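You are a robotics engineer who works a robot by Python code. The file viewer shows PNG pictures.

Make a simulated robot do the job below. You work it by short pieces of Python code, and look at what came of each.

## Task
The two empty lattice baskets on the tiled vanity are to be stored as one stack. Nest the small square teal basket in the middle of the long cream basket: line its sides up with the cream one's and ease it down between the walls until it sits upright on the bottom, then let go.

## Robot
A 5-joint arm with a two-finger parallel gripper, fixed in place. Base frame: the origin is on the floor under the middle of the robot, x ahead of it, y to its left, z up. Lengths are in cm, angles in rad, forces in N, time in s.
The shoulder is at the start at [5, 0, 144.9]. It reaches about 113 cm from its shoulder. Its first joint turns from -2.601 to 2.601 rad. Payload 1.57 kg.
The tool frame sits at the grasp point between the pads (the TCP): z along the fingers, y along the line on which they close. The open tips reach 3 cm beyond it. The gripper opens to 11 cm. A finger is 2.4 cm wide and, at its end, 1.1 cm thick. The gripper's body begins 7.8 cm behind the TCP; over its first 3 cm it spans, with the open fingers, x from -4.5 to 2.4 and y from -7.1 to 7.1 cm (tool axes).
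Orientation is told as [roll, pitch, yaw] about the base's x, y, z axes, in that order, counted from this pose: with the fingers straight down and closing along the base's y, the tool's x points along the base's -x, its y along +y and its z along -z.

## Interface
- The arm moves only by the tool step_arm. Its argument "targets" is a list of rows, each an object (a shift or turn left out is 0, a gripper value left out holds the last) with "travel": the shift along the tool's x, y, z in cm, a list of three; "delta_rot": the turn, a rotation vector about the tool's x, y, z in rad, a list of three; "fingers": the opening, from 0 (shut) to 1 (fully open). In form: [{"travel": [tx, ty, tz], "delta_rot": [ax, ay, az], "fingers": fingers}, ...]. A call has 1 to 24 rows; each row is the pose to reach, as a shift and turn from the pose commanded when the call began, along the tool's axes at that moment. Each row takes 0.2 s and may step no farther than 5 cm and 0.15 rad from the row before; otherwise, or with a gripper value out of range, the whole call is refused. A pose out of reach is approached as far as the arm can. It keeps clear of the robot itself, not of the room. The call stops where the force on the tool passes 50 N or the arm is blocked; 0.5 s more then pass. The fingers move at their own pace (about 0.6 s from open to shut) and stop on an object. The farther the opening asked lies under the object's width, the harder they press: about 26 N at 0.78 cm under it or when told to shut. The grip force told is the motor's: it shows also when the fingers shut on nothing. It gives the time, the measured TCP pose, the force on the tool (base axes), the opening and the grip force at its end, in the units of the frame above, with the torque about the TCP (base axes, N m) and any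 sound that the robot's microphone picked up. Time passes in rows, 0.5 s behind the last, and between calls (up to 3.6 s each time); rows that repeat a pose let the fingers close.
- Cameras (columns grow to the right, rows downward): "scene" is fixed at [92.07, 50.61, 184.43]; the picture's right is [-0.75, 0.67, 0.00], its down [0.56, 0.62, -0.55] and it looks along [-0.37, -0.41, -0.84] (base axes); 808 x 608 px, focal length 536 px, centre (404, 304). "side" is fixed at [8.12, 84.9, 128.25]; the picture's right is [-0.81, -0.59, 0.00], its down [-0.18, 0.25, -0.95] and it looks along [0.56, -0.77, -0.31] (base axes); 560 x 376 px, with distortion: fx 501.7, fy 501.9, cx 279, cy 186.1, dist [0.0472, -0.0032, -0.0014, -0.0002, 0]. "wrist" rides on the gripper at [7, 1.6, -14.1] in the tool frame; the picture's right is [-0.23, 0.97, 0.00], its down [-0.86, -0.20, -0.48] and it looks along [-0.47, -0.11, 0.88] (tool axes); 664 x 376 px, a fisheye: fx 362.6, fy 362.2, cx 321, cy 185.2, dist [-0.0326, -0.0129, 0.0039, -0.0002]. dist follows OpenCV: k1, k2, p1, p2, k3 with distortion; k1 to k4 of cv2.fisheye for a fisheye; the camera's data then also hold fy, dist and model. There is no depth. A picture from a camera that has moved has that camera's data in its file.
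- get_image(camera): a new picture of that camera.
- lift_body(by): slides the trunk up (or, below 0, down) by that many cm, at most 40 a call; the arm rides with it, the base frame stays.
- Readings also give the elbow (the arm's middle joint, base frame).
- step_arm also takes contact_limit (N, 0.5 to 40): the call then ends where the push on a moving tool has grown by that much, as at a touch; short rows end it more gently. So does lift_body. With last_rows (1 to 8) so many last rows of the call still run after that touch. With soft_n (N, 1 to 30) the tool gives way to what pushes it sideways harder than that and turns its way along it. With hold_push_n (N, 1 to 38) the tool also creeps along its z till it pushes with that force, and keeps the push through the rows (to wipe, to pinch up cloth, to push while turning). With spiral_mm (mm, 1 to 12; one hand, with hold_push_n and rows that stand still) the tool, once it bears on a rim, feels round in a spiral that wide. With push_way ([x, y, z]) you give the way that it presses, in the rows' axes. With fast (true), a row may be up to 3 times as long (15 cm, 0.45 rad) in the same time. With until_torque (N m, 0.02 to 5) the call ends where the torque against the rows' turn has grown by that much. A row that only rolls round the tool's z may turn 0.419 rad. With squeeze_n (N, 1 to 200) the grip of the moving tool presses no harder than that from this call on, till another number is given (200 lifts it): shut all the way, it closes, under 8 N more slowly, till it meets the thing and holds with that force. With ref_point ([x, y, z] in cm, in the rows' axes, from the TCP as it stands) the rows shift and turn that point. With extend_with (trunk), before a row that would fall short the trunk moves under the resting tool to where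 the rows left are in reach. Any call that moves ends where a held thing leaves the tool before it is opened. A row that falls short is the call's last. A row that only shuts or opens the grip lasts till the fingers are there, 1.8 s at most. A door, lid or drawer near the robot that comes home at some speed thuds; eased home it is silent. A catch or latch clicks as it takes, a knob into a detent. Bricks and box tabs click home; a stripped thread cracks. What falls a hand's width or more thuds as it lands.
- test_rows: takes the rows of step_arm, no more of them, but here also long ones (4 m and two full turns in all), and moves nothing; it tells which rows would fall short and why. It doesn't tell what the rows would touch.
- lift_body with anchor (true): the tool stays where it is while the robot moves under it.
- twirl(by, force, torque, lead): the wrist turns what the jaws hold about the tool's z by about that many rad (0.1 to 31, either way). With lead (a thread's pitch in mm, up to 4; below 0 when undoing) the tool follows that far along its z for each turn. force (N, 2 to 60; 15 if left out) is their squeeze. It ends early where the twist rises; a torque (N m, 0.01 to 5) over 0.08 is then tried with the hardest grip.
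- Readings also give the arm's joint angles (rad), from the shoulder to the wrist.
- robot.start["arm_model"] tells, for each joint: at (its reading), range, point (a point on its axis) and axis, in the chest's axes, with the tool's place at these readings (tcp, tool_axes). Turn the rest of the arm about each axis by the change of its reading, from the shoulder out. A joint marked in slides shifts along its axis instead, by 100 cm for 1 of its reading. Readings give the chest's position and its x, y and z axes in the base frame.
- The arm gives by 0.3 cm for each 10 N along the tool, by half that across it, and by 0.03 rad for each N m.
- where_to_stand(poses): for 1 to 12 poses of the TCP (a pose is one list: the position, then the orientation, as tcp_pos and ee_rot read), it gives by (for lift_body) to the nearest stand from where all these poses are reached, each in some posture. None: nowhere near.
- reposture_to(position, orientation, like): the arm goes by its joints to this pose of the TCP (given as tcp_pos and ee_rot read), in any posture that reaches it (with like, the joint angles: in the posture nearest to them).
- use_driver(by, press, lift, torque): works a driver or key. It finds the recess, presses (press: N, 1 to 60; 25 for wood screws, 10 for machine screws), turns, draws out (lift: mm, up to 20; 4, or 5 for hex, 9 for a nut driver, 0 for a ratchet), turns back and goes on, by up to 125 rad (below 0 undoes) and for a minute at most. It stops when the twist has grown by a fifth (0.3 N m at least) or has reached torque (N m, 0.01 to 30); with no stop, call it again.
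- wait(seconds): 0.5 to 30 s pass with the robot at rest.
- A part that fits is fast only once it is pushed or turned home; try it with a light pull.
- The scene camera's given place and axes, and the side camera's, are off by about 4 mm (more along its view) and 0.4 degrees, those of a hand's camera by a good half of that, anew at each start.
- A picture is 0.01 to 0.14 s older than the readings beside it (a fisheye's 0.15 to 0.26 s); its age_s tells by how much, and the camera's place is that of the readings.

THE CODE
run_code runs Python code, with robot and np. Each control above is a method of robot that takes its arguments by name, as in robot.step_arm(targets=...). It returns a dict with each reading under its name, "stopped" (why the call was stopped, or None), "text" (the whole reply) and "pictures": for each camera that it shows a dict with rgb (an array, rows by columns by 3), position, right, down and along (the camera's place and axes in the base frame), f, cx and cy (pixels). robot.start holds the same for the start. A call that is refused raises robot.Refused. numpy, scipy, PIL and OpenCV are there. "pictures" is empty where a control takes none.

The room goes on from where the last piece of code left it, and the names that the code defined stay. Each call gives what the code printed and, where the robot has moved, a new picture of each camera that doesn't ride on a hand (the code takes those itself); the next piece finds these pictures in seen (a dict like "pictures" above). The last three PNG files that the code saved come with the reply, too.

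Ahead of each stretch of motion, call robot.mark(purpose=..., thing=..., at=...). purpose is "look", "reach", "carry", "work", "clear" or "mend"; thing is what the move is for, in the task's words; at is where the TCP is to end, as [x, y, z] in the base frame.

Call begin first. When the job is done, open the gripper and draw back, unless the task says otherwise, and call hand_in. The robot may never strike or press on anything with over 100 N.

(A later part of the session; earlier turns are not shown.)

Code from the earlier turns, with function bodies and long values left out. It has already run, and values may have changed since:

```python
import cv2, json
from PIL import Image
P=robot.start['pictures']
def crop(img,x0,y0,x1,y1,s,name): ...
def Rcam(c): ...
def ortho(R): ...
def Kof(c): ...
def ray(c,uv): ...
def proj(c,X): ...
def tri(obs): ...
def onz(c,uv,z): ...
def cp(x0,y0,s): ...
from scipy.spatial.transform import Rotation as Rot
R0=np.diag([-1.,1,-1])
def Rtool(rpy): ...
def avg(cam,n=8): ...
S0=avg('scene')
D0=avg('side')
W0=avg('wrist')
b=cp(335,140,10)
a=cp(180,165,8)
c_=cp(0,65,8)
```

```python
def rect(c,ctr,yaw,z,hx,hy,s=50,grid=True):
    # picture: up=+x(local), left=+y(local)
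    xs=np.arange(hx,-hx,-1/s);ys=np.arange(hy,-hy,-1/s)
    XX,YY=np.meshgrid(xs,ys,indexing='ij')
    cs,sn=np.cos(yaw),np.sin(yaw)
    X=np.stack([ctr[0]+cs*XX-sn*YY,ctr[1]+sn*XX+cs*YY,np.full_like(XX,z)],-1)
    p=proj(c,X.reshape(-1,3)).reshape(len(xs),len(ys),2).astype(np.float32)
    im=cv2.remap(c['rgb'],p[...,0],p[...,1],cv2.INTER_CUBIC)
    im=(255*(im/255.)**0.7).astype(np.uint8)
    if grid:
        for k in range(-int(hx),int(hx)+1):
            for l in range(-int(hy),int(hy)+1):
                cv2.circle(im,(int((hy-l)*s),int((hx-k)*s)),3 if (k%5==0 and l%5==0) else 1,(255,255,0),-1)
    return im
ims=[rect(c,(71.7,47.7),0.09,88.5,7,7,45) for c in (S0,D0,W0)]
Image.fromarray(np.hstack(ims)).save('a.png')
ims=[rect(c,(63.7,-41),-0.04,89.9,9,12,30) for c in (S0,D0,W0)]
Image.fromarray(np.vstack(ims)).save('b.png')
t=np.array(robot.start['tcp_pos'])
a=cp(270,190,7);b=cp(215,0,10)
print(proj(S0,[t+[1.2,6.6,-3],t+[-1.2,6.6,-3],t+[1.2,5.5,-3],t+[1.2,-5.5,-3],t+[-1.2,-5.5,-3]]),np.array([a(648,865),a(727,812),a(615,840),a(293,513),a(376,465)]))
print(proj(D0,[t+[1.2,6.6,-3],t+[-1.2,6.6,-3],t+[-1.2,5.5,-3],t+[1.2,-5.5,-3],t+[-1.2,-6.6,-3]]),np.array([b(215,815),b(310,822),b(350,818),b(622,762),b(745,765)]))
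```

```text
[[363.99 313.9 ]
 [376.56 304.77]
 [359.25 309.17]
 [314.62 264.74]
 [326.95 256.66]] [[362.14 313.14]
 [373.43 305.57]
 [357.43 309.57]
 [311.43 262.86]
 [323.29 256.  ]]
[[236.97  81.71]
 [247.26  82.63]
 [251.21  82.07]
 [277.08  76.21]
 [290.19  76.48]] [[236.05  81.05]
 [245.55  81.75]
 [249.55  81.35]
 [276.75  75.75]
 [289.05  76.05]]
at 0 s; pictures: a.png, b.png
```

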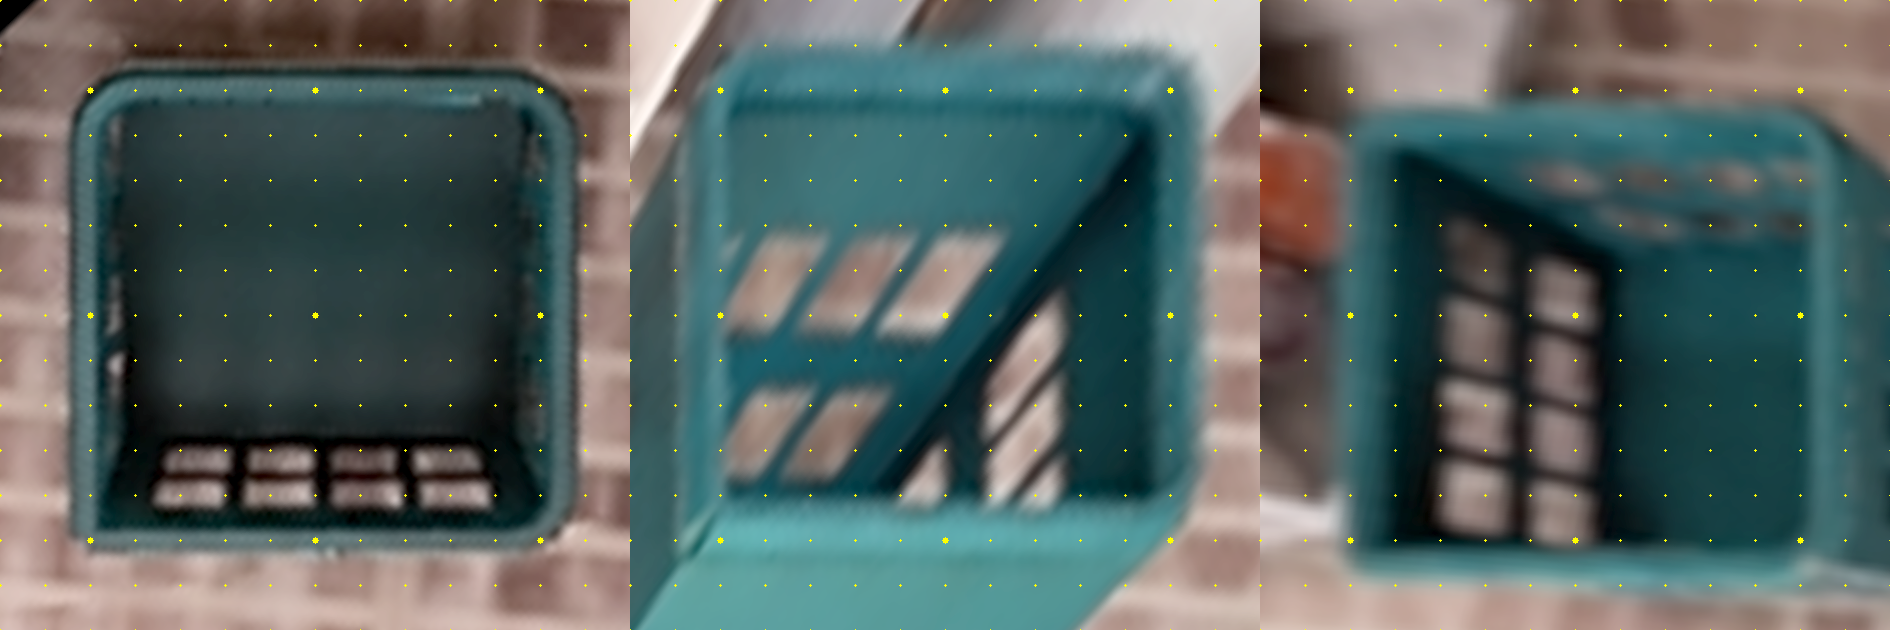

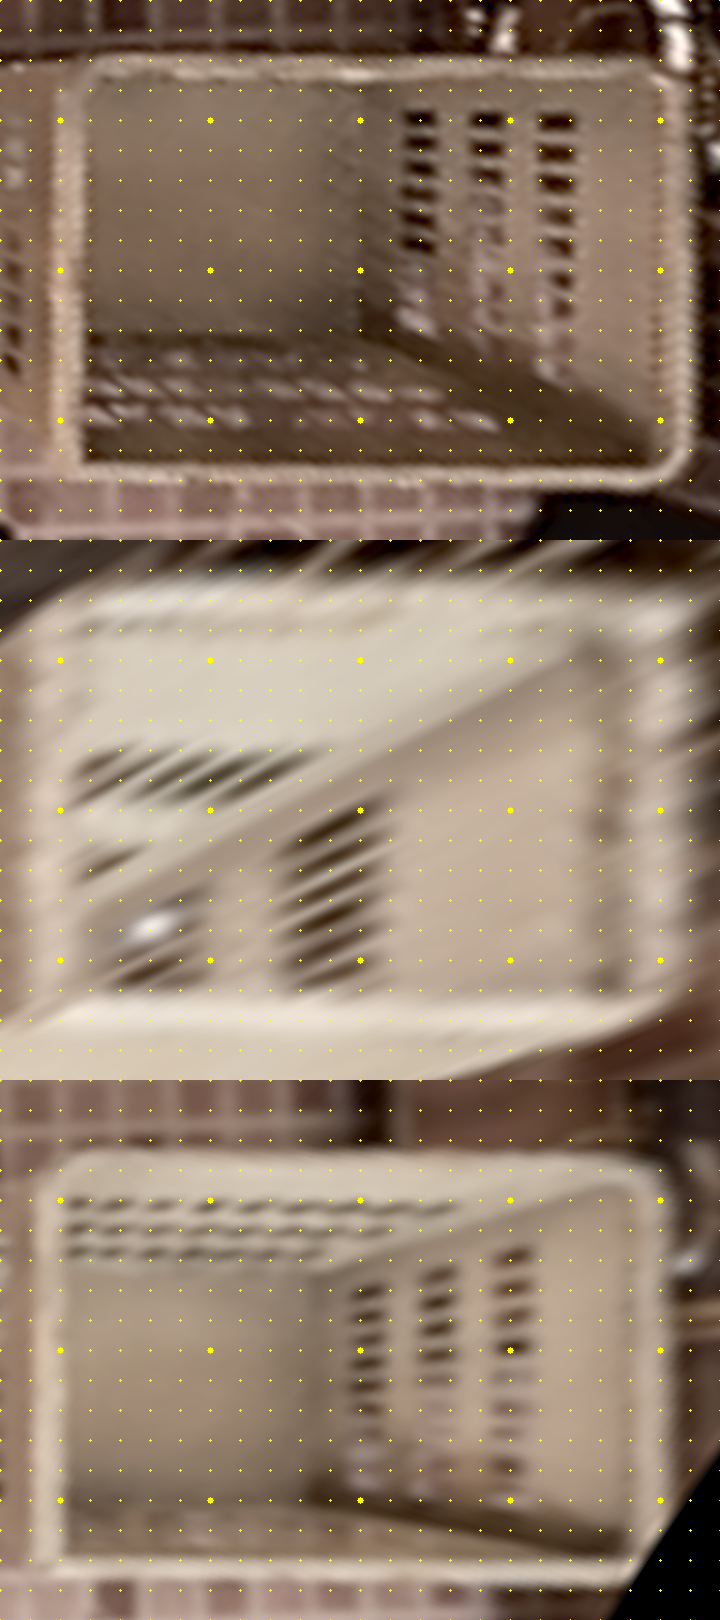

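```python
ims=[rect(c,(70,0),0,81,30,65,10,grid=False) for c in (S0,D0,W0)]
Image.fromarray(np.vstack(ims)).save('a.png')
crop(W0['rgb'],90,80,600,310,3.5,'b.png')
a=cp(270,190,7)
def onx(c,uv,x):
    d=ray(c,uv); return c['position']+d*(x-c['position'][0])/d[0]
for p in [(175,268),(265,345),(280,465),(195,375)]: print('box',onx(S0,np.array(a(*p))+[2.7,0.4],t[0]+4.5)-t)
for p in [(525,548),(510,365),(145,60)]: print('body',onx(S0,np.array(a(*p))+[2.7,0.4],t[0]+2.4)-t)
print((proj(W0,[t+[-1.2,5.49,-3],t+[1.2,5.49,-3],t+[-1.2,6.6,-3],t+[-1.2,-5.49,-3],t+[1.2,-5.49,-3],t+[-1.2,-6.6,-3]])-[90,80]+.5)*3.5-.5)
```

```text
box [ 4.5  -1.35 11.51]
box [ 4.5   1.5  11.88]
box [4.5  1.02 7.99]
box [ 4.5  -1.63  8.23]
body [2.4  5.79 8.28]
body [ 2.4   6.16 13.82]
body [ 2.4  -4.92 12.68]
[[1176.04   88.28]
 [1194.13  238.88]
 [1247.71   75.58]
 [ 445.96  247.34]
 [ 497.19  383.3 ]
 [ 381.77  263.92]]
at 0 s; pictures: a.png, b.png
```

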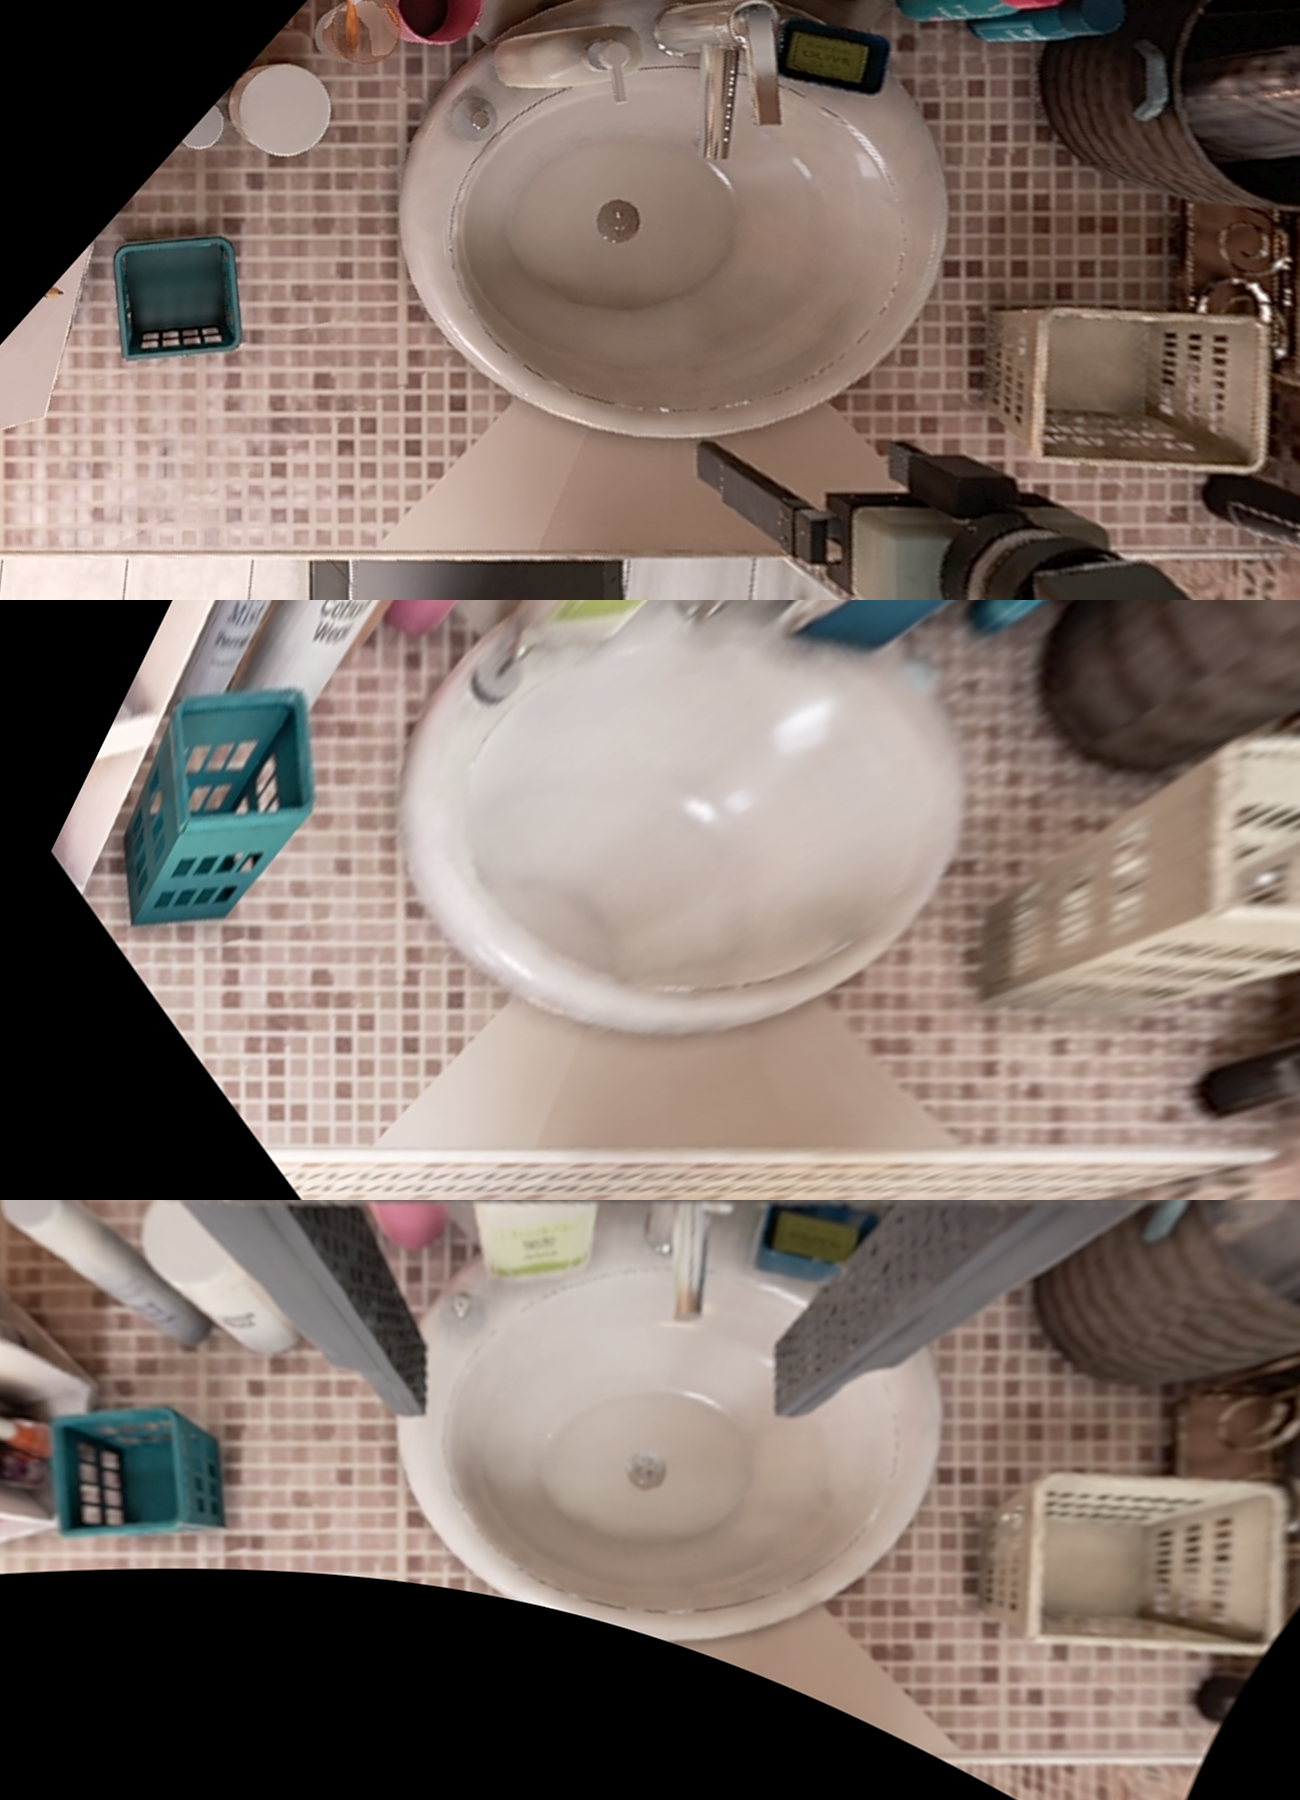

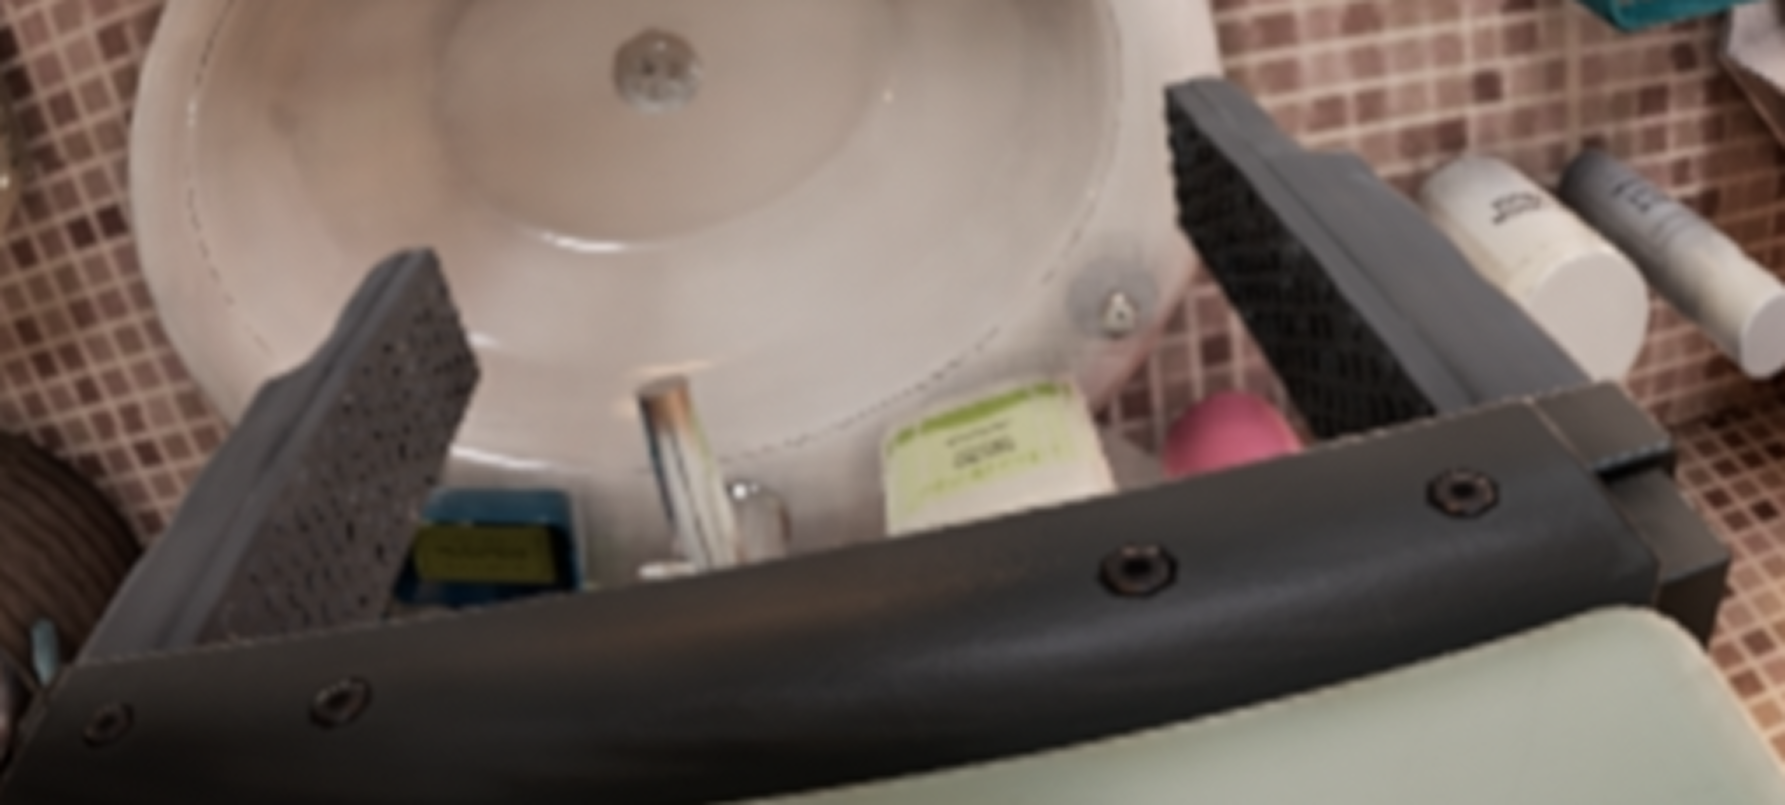

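```python
from scipy.optimize import least_squares
def adj(c,p):
    d=dict(c); R=ortho(Rcam(c))
    d['position']=np.array(c['position'])+p[:3]@R
    R2=Rot.from_rotvec(p[3:6]).as_matrix()@R
    d['right'],d['down'],d['along']=R2
    return d
def gray(im):
    g=cv2.cvtColor(im,cv2.COLOR_RGB2GRAY).astype(np.float32)
    return cv2.GaussianBlur(g,(0,0),1.5)/(cv2.GaussianBlur(g,(0,0),20)+5)
def match(cA,cB,ctr,z,h=2.5,m=1.0,s=12):
    A=rect(cA,ctr,0,z,h+m,h+m,s,False);B=rect(cB,ctr,0,z,h+m,h+m,s,False)
    k=int(m*s)
    if (A[k:-k,k:-k].sum(2)==0).any() or (B[k:-k,k:-k].sum(2)==0).any(): return None
    r=cv2.matchTemplate(gray(B),gray(A)[k:-k,k:-k],cv2.TM_CCOEFF_NORMED)
    i,j=np.unravel_index(r.argmax(),r.shape)
    if not(0<i<r.shape[0]-1 and 0<j<r.shape[1]-1): return None
    f=lambda a,b,c:0.5*(a-c)/(a-2*b+c)
    di=i+f(*r[i-1:i+2,j])-k;dj=j+f(*r[i,j-1:j+2])-k
    return r.max(),proj(cA,[ctr[0],ctr[1],z])[0],proj(cB,[ctr[0]-di/s,ctr[1]-dj/s,z])[0],(-di/s,-dj/s)
pts=[(x,y) for x in (49,53,57,61) for y in (28,32,36,40,44,48)]+[(x,y) for x in (66,70,74,78,82) for y in (29,32,35,38)]+[(87,28),(60,22),(56,22),(64,25)]+[(x,y) for x in (49,53) for y in (-33,-37,-41,-45,-49)]+[(56,-28),(60,-26),(63,-28),(66,-28),(74,-33),(77,-33),(80,-34),(84,-34),(88,-33),(76,-38),(76,-43),(76,-47)]
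M=[]
for p in pts:
    for nA,cA,nB,cB in (('S',S0,'D',D0),('S',S0,'W',W0)):
        r=match(cA,cB,p,81)
        if r and r[0]>0.75: M.append((nA,cA,r[1],nB,cB,r[2]))
print(len(M),sum(m[3]=='W' for m in M))
a=cp(270,190,7);b=cp(215,0,10);c_=cp(90,80,3.5)
def tips(hw,th,L): 
    return [('S',S0,t+[hw,5.49+th,-L],a(648,865)),('S',S0,t+[-hw,5.49+th,-L],a(727,812)),('S',S0,t+[hw,5.49,-L],a(615,840)),('S',S0,t+[hw,-5.49,-L],a(293,513)),('S',S0,t+[-hw,-5.49,-L],a(376,465)),
    ('D',D0,t+[hw,5.49+th,-L],b(215,815)),('D',D0,t+[-hw,5.49+th,-L],b(310,822)),('D',D0,t+[-hw,5.49,-L],b(350,818)),('D',D0,t+[hw,-5.49,-L],b(622,762)),('D',D0,t+[-hw,-5.49-th,-L],b(745,765)),
    ('W',W0,t+[-hw,5.49,-L],c_(1166,88)),('W',W0,t+[hw,5.49,-L],c_(1180,228)),('W',W0,t+[-hw,-5.49,-L],c_(433,247)),('W',W0,t+[hw,-5.49,-L],c_(482,372))]
TIP=tips(1.15,1.05,3.0)
def back(c,uv,z): return onz(c,uv,z)
def res(x):
    pp={'S':x[0:6],'D':x[6:12],'W':x[12:18]};z=x[18];r=[];cache={}
    def g(n,c):
        if id(c) not in cache: cache[id(c)]=adj(c,pp[n])
        return cache[id(c)]
    for nA,cA,uA,nB,cB,uB in M:
        r+=list((proj(g(nB,cB),onz(g(nA,cA),uA,z))[0]-uB)/0.4)
    for n,c,X,u in TIP: r+=list((proj(g(n,c),X)[0]-u)/(1.5 if n=='W' else 0.8))
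    r+=list(x[0:6]/[.3,.3,.5,.005,.005,.005])+list(x[6:12]/[.3,.3,.5,.005,.005,.005])+list(x[12:18]/[.18,.18,.3,.003,.003,.003])
    return np.array(r)
x0=np.r_[np.zeros(18),81]
sol=least_squares(res,x0,loss='soft_l1',x_scale=np.r_[[.3,.3,.3,.005,.005,.005]*3,.3])
X=sol.x;np.set_printoptions(precision=4)
print(X[:18].reshape(3,6),X[18],np.sqrt(np.mean(sol.fun**2)))
C=np.linalg.inv(sol.jac.T@sol.jac);print(np.sqrt(np.diag(C)))
np.set_printoptions(precision=2)
S1,D1,W1=adj(S0,X[0:6]),adj(D0,X[6:12]),adj(W0,X[12:18])
a=cp(425,485,8);b=cp(20,260,8);c_=cp(505,0,8)
for n,s,d,ww in [('-x-y',(420,112),(905,235),(322,195)),('-x+y',(820,465),(458,505),(682,155)),('+x+y',(510,835),(122,355),(722,615)),('+x-y',(140,465),(580,128),(388,695))]:
    print(n,tri([(S1,a(*s)),(D1,b(*d)),(W1,c_(*ww))]))
print([onz(D1,b(*p),X[18]) for p in [(912,578),(515,838),(203,688)]],[onz(W1,c_(*p),X[18]) for p in [(146,190),(215,590)]])
b=cp(335,140,10);a=cp(180,165,8);c_=cp(0,65,8)
for n,s,d,ww in [('-x-y',(475,115),(890,250),(5,392)),('-x+y',(825,490),(570,410),(485,112)),('+x+y',(420,712),(118,318),(680,730)),('+x-y',(92,310),(475,178),(185,885))]:
    print(n,tri([(S1,a(*s)),(D1,b(*d)),(W1,c_(*ww))]))
print([onz(D1,b(*p),X[18]) for p in [(205,620),(508,692),(765,570)]])
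```

```text
70 31
[[ 0.0164 -0.0386  0.9267  0.0007 -0.0038  0.0005]
 [ 0.1685  0.0782  0.7202 -0.0009 -0.0013  0.0034]
 [ 0.1878  0.0377 -0.1417  0.0045 -0.001  -0.0009]] 81.37689059125235 0.402141212089327
[0.1849 0.1656 0.4466 0.0017 0.0022 0.0018 0.2007 0.1551 0.5448 0.001
 0.002  0.0014 0.0678 0.064  0.1109 0.0021 0.0018 0.0018 0.2341]
-x-y (array([67.  , 42.08, 88.97]), [array([ 1.1, -0.4]), array([0.5, 0.3]), array([-0. ,  1.6])])
-x+y (array([66.06, 52.22, 88.77]), [array([-0.3, -0.4]), array([-0.4,  0.3]), array([ 0.2, -0. ])])
+x+y (array([75.71, 52.75, 88.63]), [array([0.2, 0.3]), array([-0.4, -0.6]), array([-0.5, -0.5])])
+x-y (array([76.47, 42.98, 88.77]), [array([-0.2, -0.2]), array([-1.1, -0.4]), array([-0.7, -0.8])])
[array([67.5 , 42.36, 81.38]), array([66.76, 51.52, 81.38]), array([75.37, 52.36, 81.38])] [array([67.49, 42.55, 81.38]), array([76.3 , 43.46, 81.38])]
-x-y (array([ 56.4 , -49.59,  90.19]), [array([0.3, 0.3]), array([-0.2,  0.3]), array([-0.8,  0.3])])
-x+y (array([ 57.12, -29.92,  90.3 ]), [array([-0. , -0.1]), array([-0.3,  0.2]), array([-0.2, -0.2])])
+x+y (array([ 70.35, -30.68,  90.37]), [array([-0.9, -0.1]), array([ 0. , -0.4]), array([ 0.6, -1.5])])
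+x-y (array([ 69.35, -50.27,  90.17]), [array([-0.2,  0.1]), array([-0.3,  0. ]), array([-0.5, -0.5])])
[array([ 68.5 , -33.06,  81.38]), array([ 59.41, -32.84,  81.38]), array([ 57.85, -46.3 ,  81.38])]
at 0 s; pictures: none, as the robot has not moved
```

```python
ZC=X[18]
ims=[rect(c,(71.3,47.45),0.09,88.6,7,7,45) for c in (S1,D1,W1)]
Image.fromarray(np.hstack(ims)).save('a.png')
ims=[rect(c,(63.3,-40.15),-0.043,90.1,9,12,36) for c in (S1,W1)]
ims2=[rect(c,(63.3,-40.15),-0.043,ZC+0.25,9,12,36) for c in (S1,W1)]
Image.fromarray(np.vstack([np.hstack(ims),np.hstack(ims2)])).save('b.png')
ims=[rect(c,(71.3,47.45),0.09,ZC,7,7,45) for c in (S1,D1,W1)]
Image.fromarray(np.hstack(ims)).save('c.png')
a=cp(60,70,4.5);b=cp(330,55,6)
print('rack front top -x',tri([(S1,a(500,190)),(D1,b(430,130))]))
print('rack front post at shelf',tri([(S1,a(572,360)),(D1,b(436,358))]))
print('rack front post at shelf2',tri([(S1,a(643,515)),(D1,b(420,572))]))
print('rack front top +x',tri([(S1,a(195,325)),(D1,b(165,120))]))
print('tube top far',tri([(S1,a(765,162)),(D1,b(820,398))]), onz(D1,b(707,420),101.9))
```

```text
rack front top -x (array([ 65.26, -50.11, 113.91]), [array([ 0. , -0.2]), array([-0.1,  0.1])])
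rack front post at shelf (array([ 64.8 , -51.63, 103.14]), [array([ 0.1, -0.9]), array([-0.5,  0.5])])
rack front post at shelf2 (array([ 64.61, -51.41,  92.79]), [array([ 0.1, -0.8]), array([-0.5,  0.4])])
rack front top +x (array([ 79.44, -51.18, 113.49]), [array([ 0. , -0.2]), array([-0.1,  0.1])])
tube top far (array([ 49.13, -59.95, 101.89]), [array([-0.1,  0.4]), array([ 0.3, -0.3])]) [ 51.47 -51.11 101.9 ]
at 0 s; pictures: a.png, b.png, c.png
```

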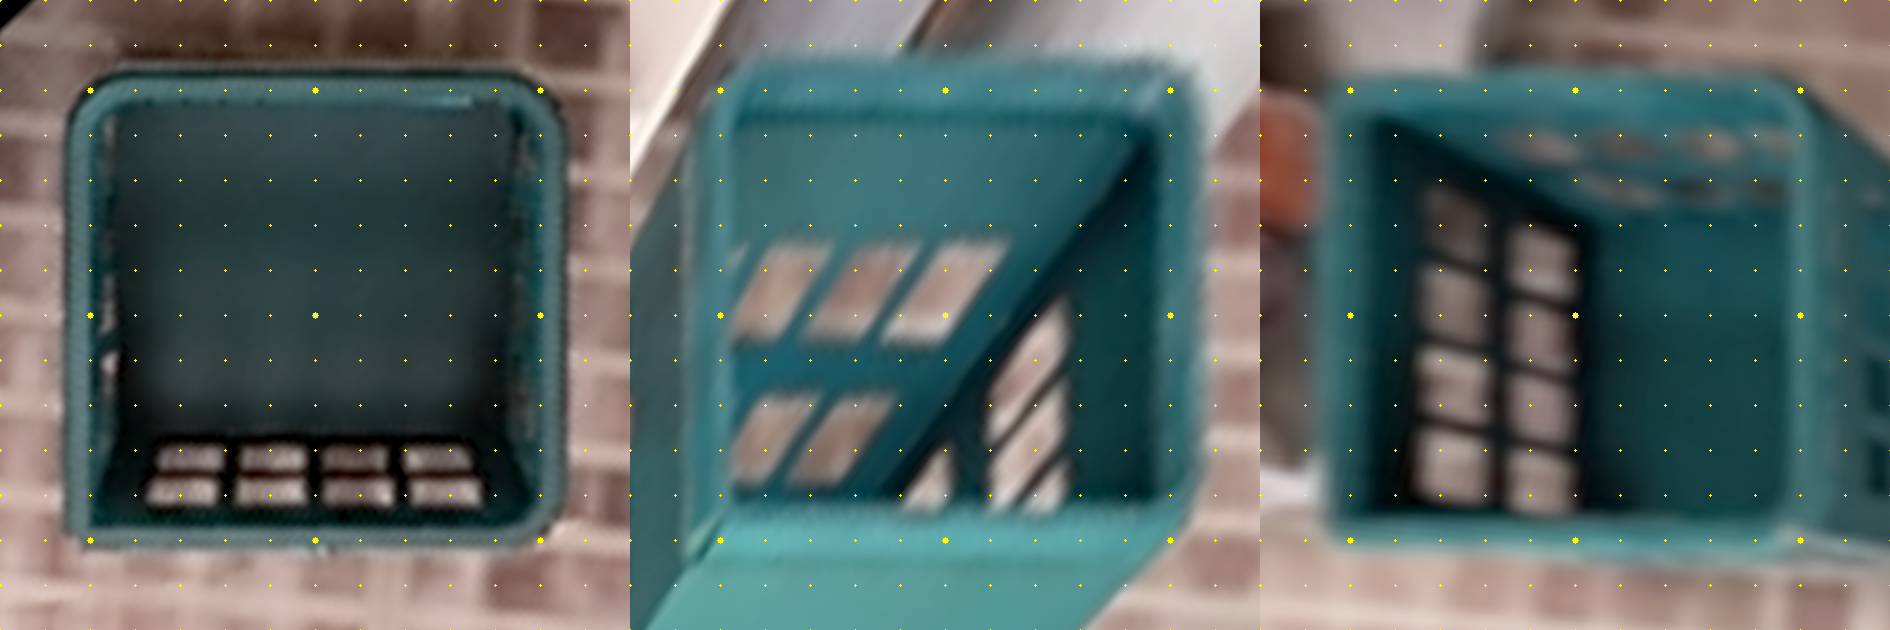

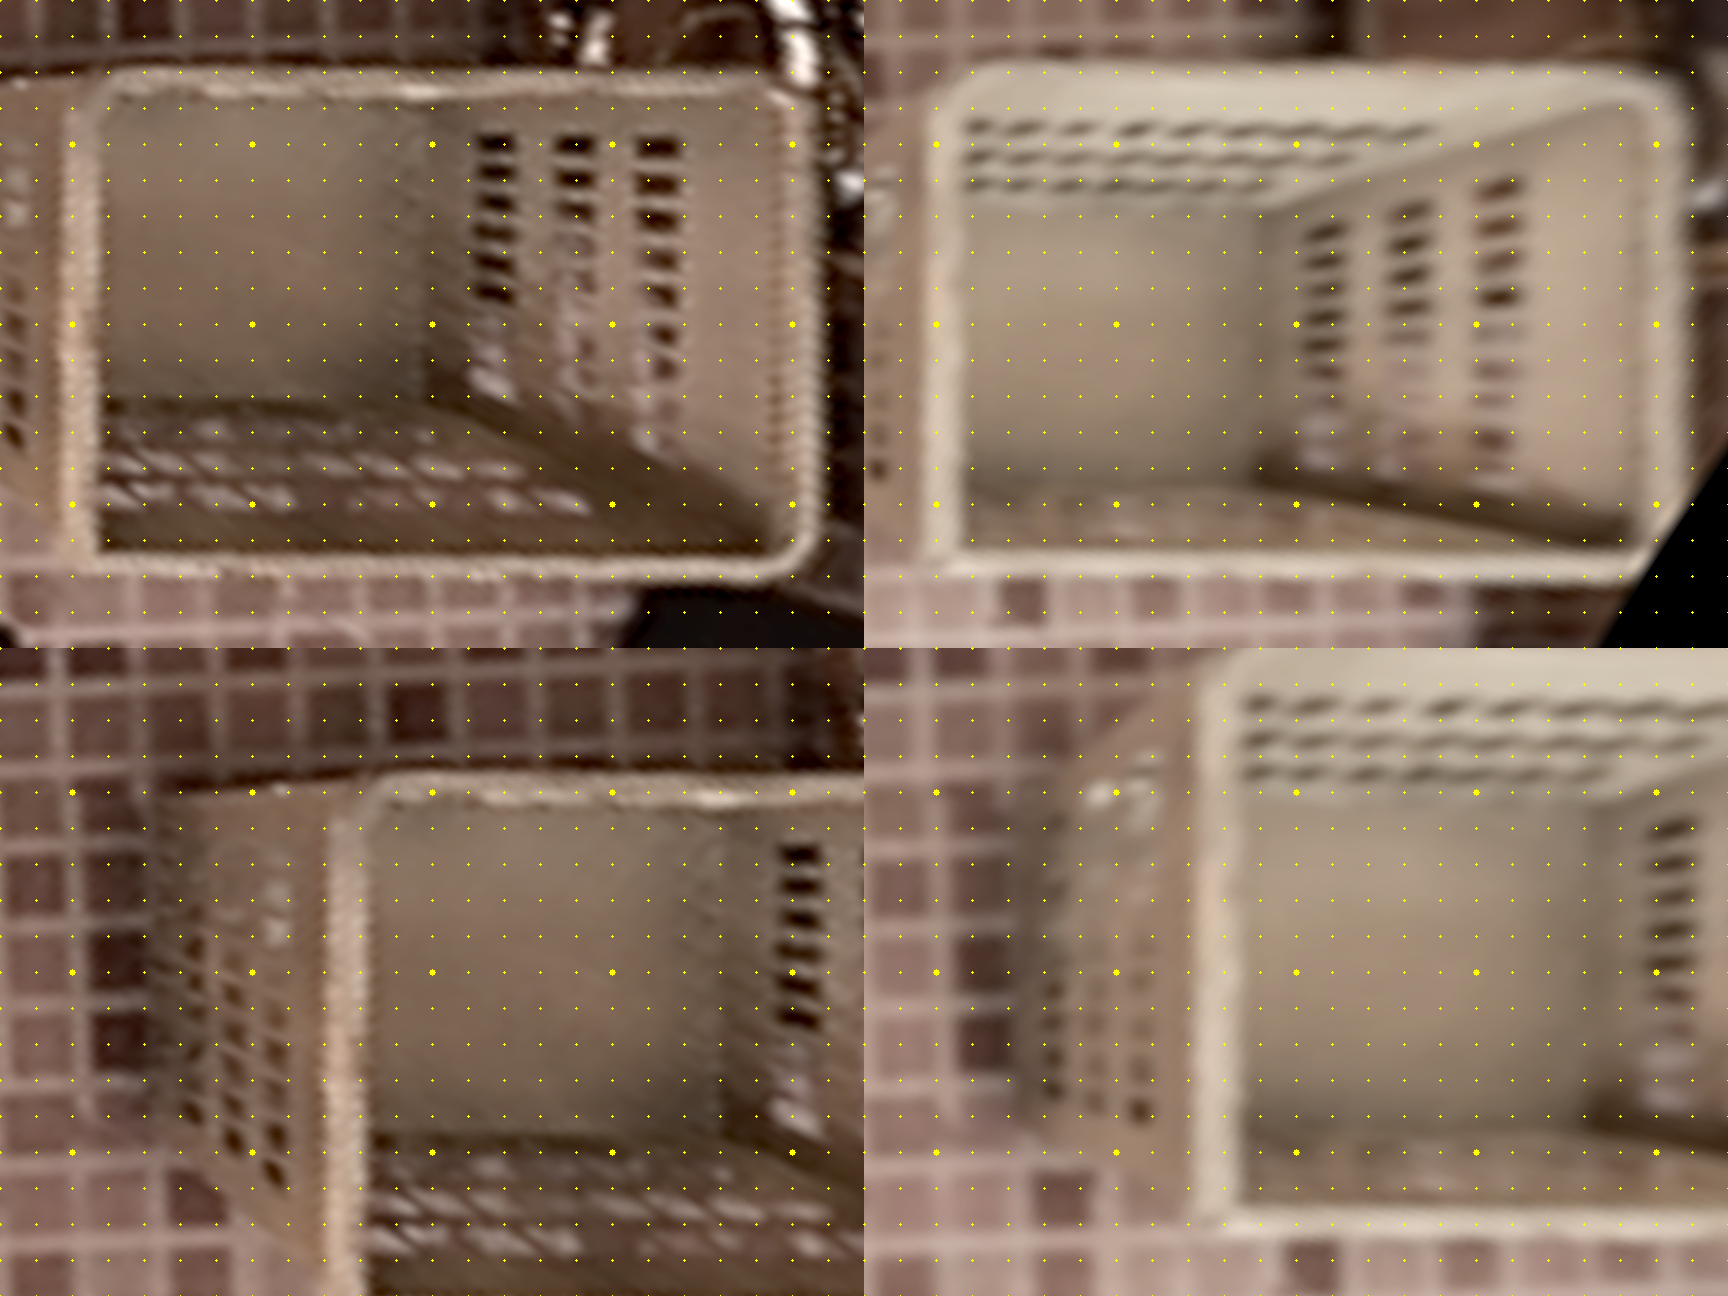

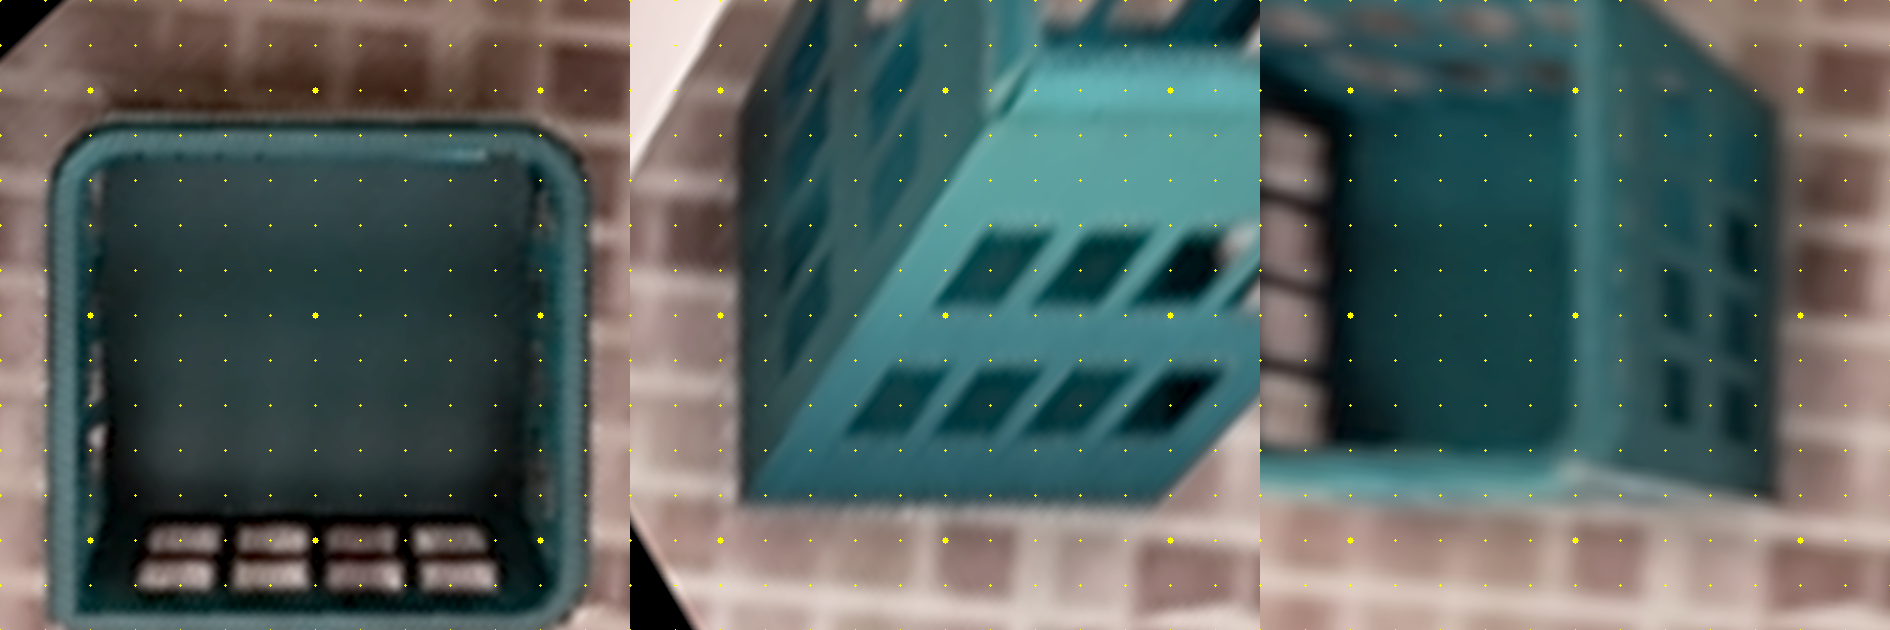

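```python
TC=np.array([71.42,47.47]);TY=0.09
b=cp(20,260,8)
def Rz(a): return Rot.from_euler('z',a).as_matrix()
def ondiag(c,uv):
    dvec=Rz(TY)@np.array([5.0,5.22,0]);n=np.cross(dvec,[0,0,1]);d=ray(c,uv)
    p=c['position']+d*((np.r_[TC,0]-c['position'])@n)/(d@n)
    return Rz(-TY)@(p-np.r_[TC,ZC])
for p in [(912,578),(920,290),(203,688),(115,400),(920,245),(105,360)]: print(ondiag(D1,b(*p)))
def Rgrip(yaw,roll,pitch): return Rz(yaw)@Rot.from_euler('x',roll).as_matrix()@Rot.from_euler('y',pitch).as_matrix()@R0
LW=23.8
cmd={'p':np.array(robot.start['tcp_pos'],float),'R':R0.copy()}
def rows_to(xy,R,n,f0=None,f1=None,via=None):
    p0,Ra=cmd['p'],cmd['R'];zw=p0[2]-LW*Ra[2,2]
    rv=Rot.from_matrix(Ra.T@R).as_rotvec();rows=[]
    for i in range(1,n+1):
        u=i/n;s=u*u*(3-2*u)
        Ri=Ra@Rot.from_rotvec(rv*s).as_matrix()
        q=p0[:2]+(np.array(xy)-p0[:2])*s
        if via is not None: q=q+4*s*(1-s)*np.array(via)
        p=np.r_[q,zw+LW*Ri[2,2]]
        r={'travel':(Ra.T@(p-p0)).tolist(),'delta_rot':(rv*s).tolist()}
        if f1 is not None: r['fingers']=float(f0+(f1-f0)*s)
        rows.append(r)
    return rows,p
ROLL=0.09;PITCH=-0.33
G=np.r_[TC,0]+Rz(TY)@np.array([-1.3,-5.15,87.9])
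RG=Rgrip(TY,ROLL,PITCH)
rows,pe=rows_to(G[:2],RG,13,1.0,0.35)
print(G,pe,robot.test_rows(targets=rows)['text'])
```

```text
[-4.46 -4.65  0.08]
[-4.9  -5.11  6.38]
[4.34 4.53 0.02]
[4.83 5.04 6.3 ]
[-4.95 -5.16  7.34]
[4.87 5.08 7.14]
[70.59 42.22 87.9 ] [ 70.59  42.22 122.5 ] every row is in reach
at 0 s; pictures: scene, side
```

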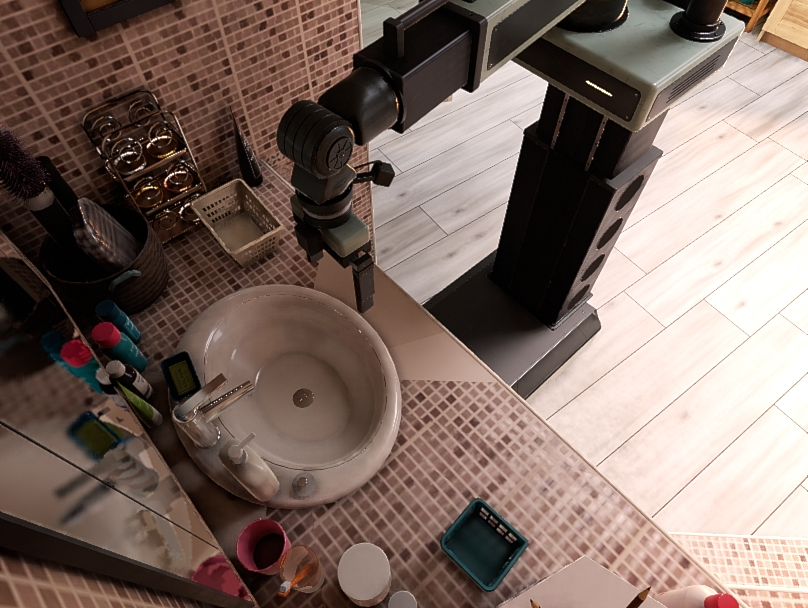

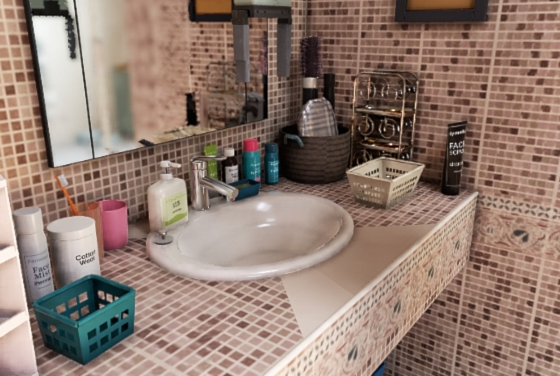

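```python
ROLL=0.08
G=np.r_[TC,0]+Rz(TY)@np.array([-1.3,-5.1,87.9])
RG=Rgrip(TY,ROLL,PITCH)
rows,pe=rows_to(G[:2],RG,13,1.0,0.35)
robot.mark(purpose='reach',thing='small square teal basket',at=G.tolist())
r=robot.step_arm(targets=rows);print(r['text'])
cmd['p'],cmd['R']=pe,RG
if r['stopped'] is None and np.linalg.norm(np.array(r['tcp_pos'])-pe)<1:
    Wa=robot.get_image(camera='wrist')['pictures']['wrist']
    dz=94.5-r['tcp_pos'][2]
    r=robot.lift_body(by=dz);print(r['text']);cmd['p']=cmd['p']+[0,0,dz]
    Wb=robot.get_image(camera='wrist')['pictures']['wrist']
    crop(Wb['rgb'],0,0,664,376,2,'a.png')
```

```text
time: 3.1
tcp_pos: [70.51, 42.04, 122.52]
ee_rot: [0.086, -0.325, 0.064]
force: [-0.2, 0.4, -0.4]
torque: [-0.03, 0.0, 0.0]
gripper_width: 4.01
gripper_force: 0.0
joint angles: [-0.597, 0.0, 0.0, 0.182, -0.091, -1.246, 0.532]
elbow: [54.59, 33.89, 145.15]
joints allow a turn about the tool's z of: [2.443, -3.491]
trunk travel left (down, up): [-94.4, 2.6]
chest position: [0.07, 0.09, 144.94]
chest axes: [[1.0, -0.0002, 0.0], [0.0002, 1.0, 0.0], [0.0, 0.0, 1.0]]
time: 6.6
tcp_pos: [70.45, 42.04, 94.38]
ee_rot: [0.087, -0.329, 0.065]
force: [-0.2, 0.1, 0.3]
torque: [-0.01, 0.03, 0.0]
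gripper_width: 4.01
gripper_force: 0.0
joint angles: [-0.597, 0.0, 0.0, 0.182, -0.093, -1.244, 0.532]
elbow: [54.98, 33.67, 117.13]
trunk travel left (down, up): [-66.4, 30.6]
chest position: [0.14, 0.06, 116.77]
chest axes: [[1.0, -0.0002, -0.0002], [0.0002, 1.0, -0.0001], [0.0002, 0.0001, 1.0]]
at 7 s; pictures: scene, side, a.png
```

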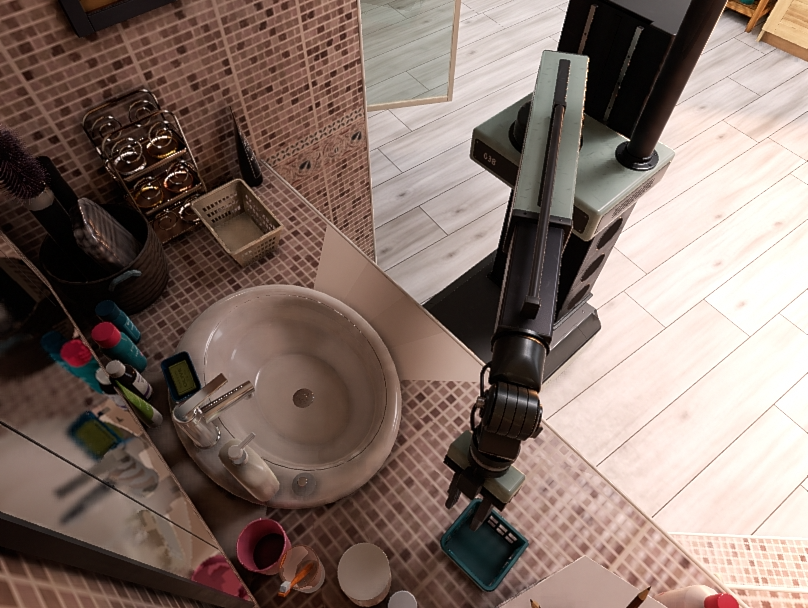

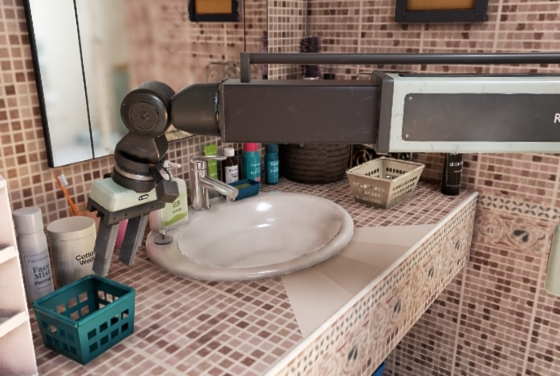

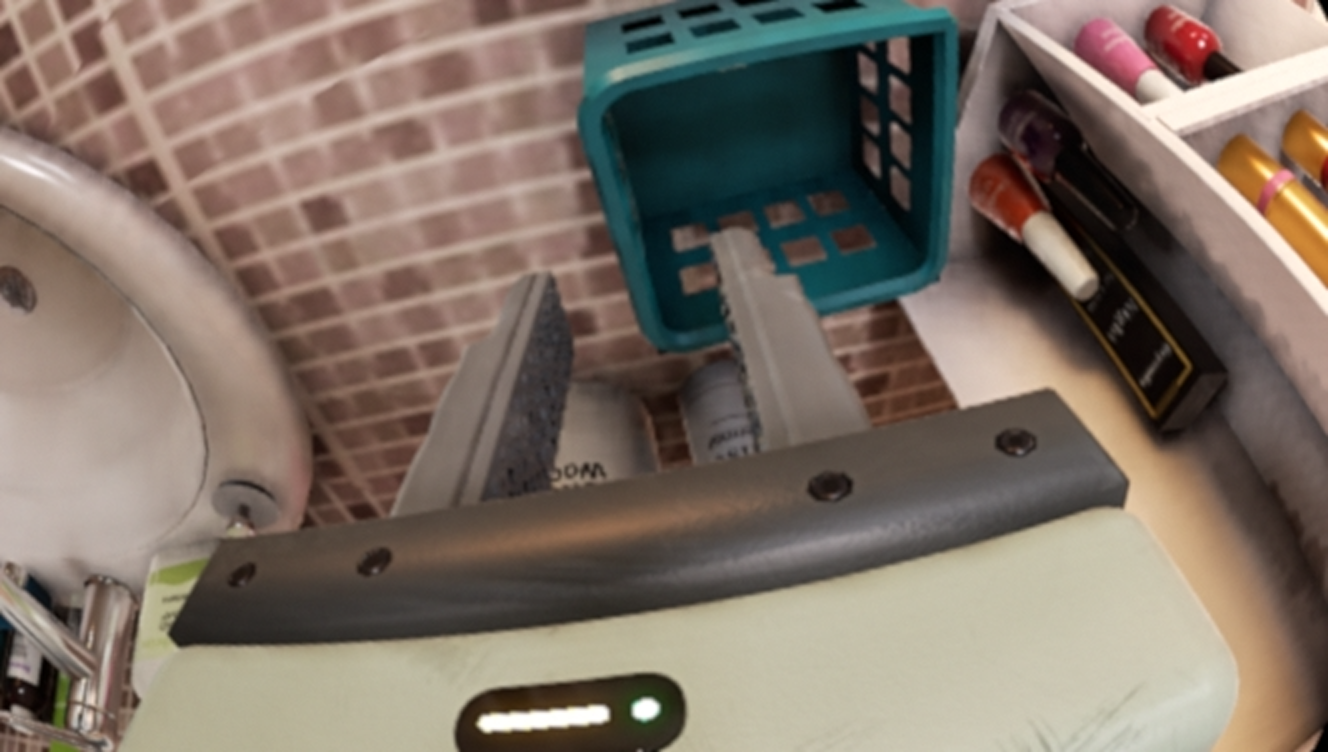

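```python
Wb=avg('wrist',4)
pts2=[(x,y) for x in (66,70,74,78,82) for y in (28,31,34,37)]+[(80,42),(80,46),(79,50),(62,30),(62,34),(62,38),(62,42),(62,46),(76,-33),(80,-33),(66,-28),(62,-27)]
for p in pts2:
    for Wc in (Wa,Wb):
        q=match(S0,Wc,p,81.2)
        if q and q[0]>0.75: M.append(('S',S0,q[1],'W',Wc,q[2]))
print(len(M))
sol=least_squares(res,X,loss='soft_l1',x_scale=np.r_[[.3,.3,.3,.005,.005,.005]*3,.3])
X2=sol.x;np.set_printoptions(precision=4)
print(X2[:18].reshape(3,6),X2[18],np.sqrt(np.mean(sol.fun**2)));np.set_printoptions(precision=2)
ims=[rect(c,TC,TY,88.6,7,7,45) for c in (adj(Wb,X[12:18]),adj(Wb,X2[12:18]),adj(S0,X2[0:6]))]
Image.fromarray(np.hstack(ims)).save('a.png')
crop(Wb['rgb'],280,0,490,190,5,'b.png')
```

```text
93
[[-0.0256  0.0687  0.1911  0.0003 -0.0052 -0.0026]
 [-0.0808  0.2952 -0.2334 -0.0005 -0.0045  0.0026]
 [ 0.2135  0.114  -0.2635  0.0027  0.0015 -0.0036]] 80.92970071446298 0.47998986596067106
at 7 s; pictures: a.png, b.png
```

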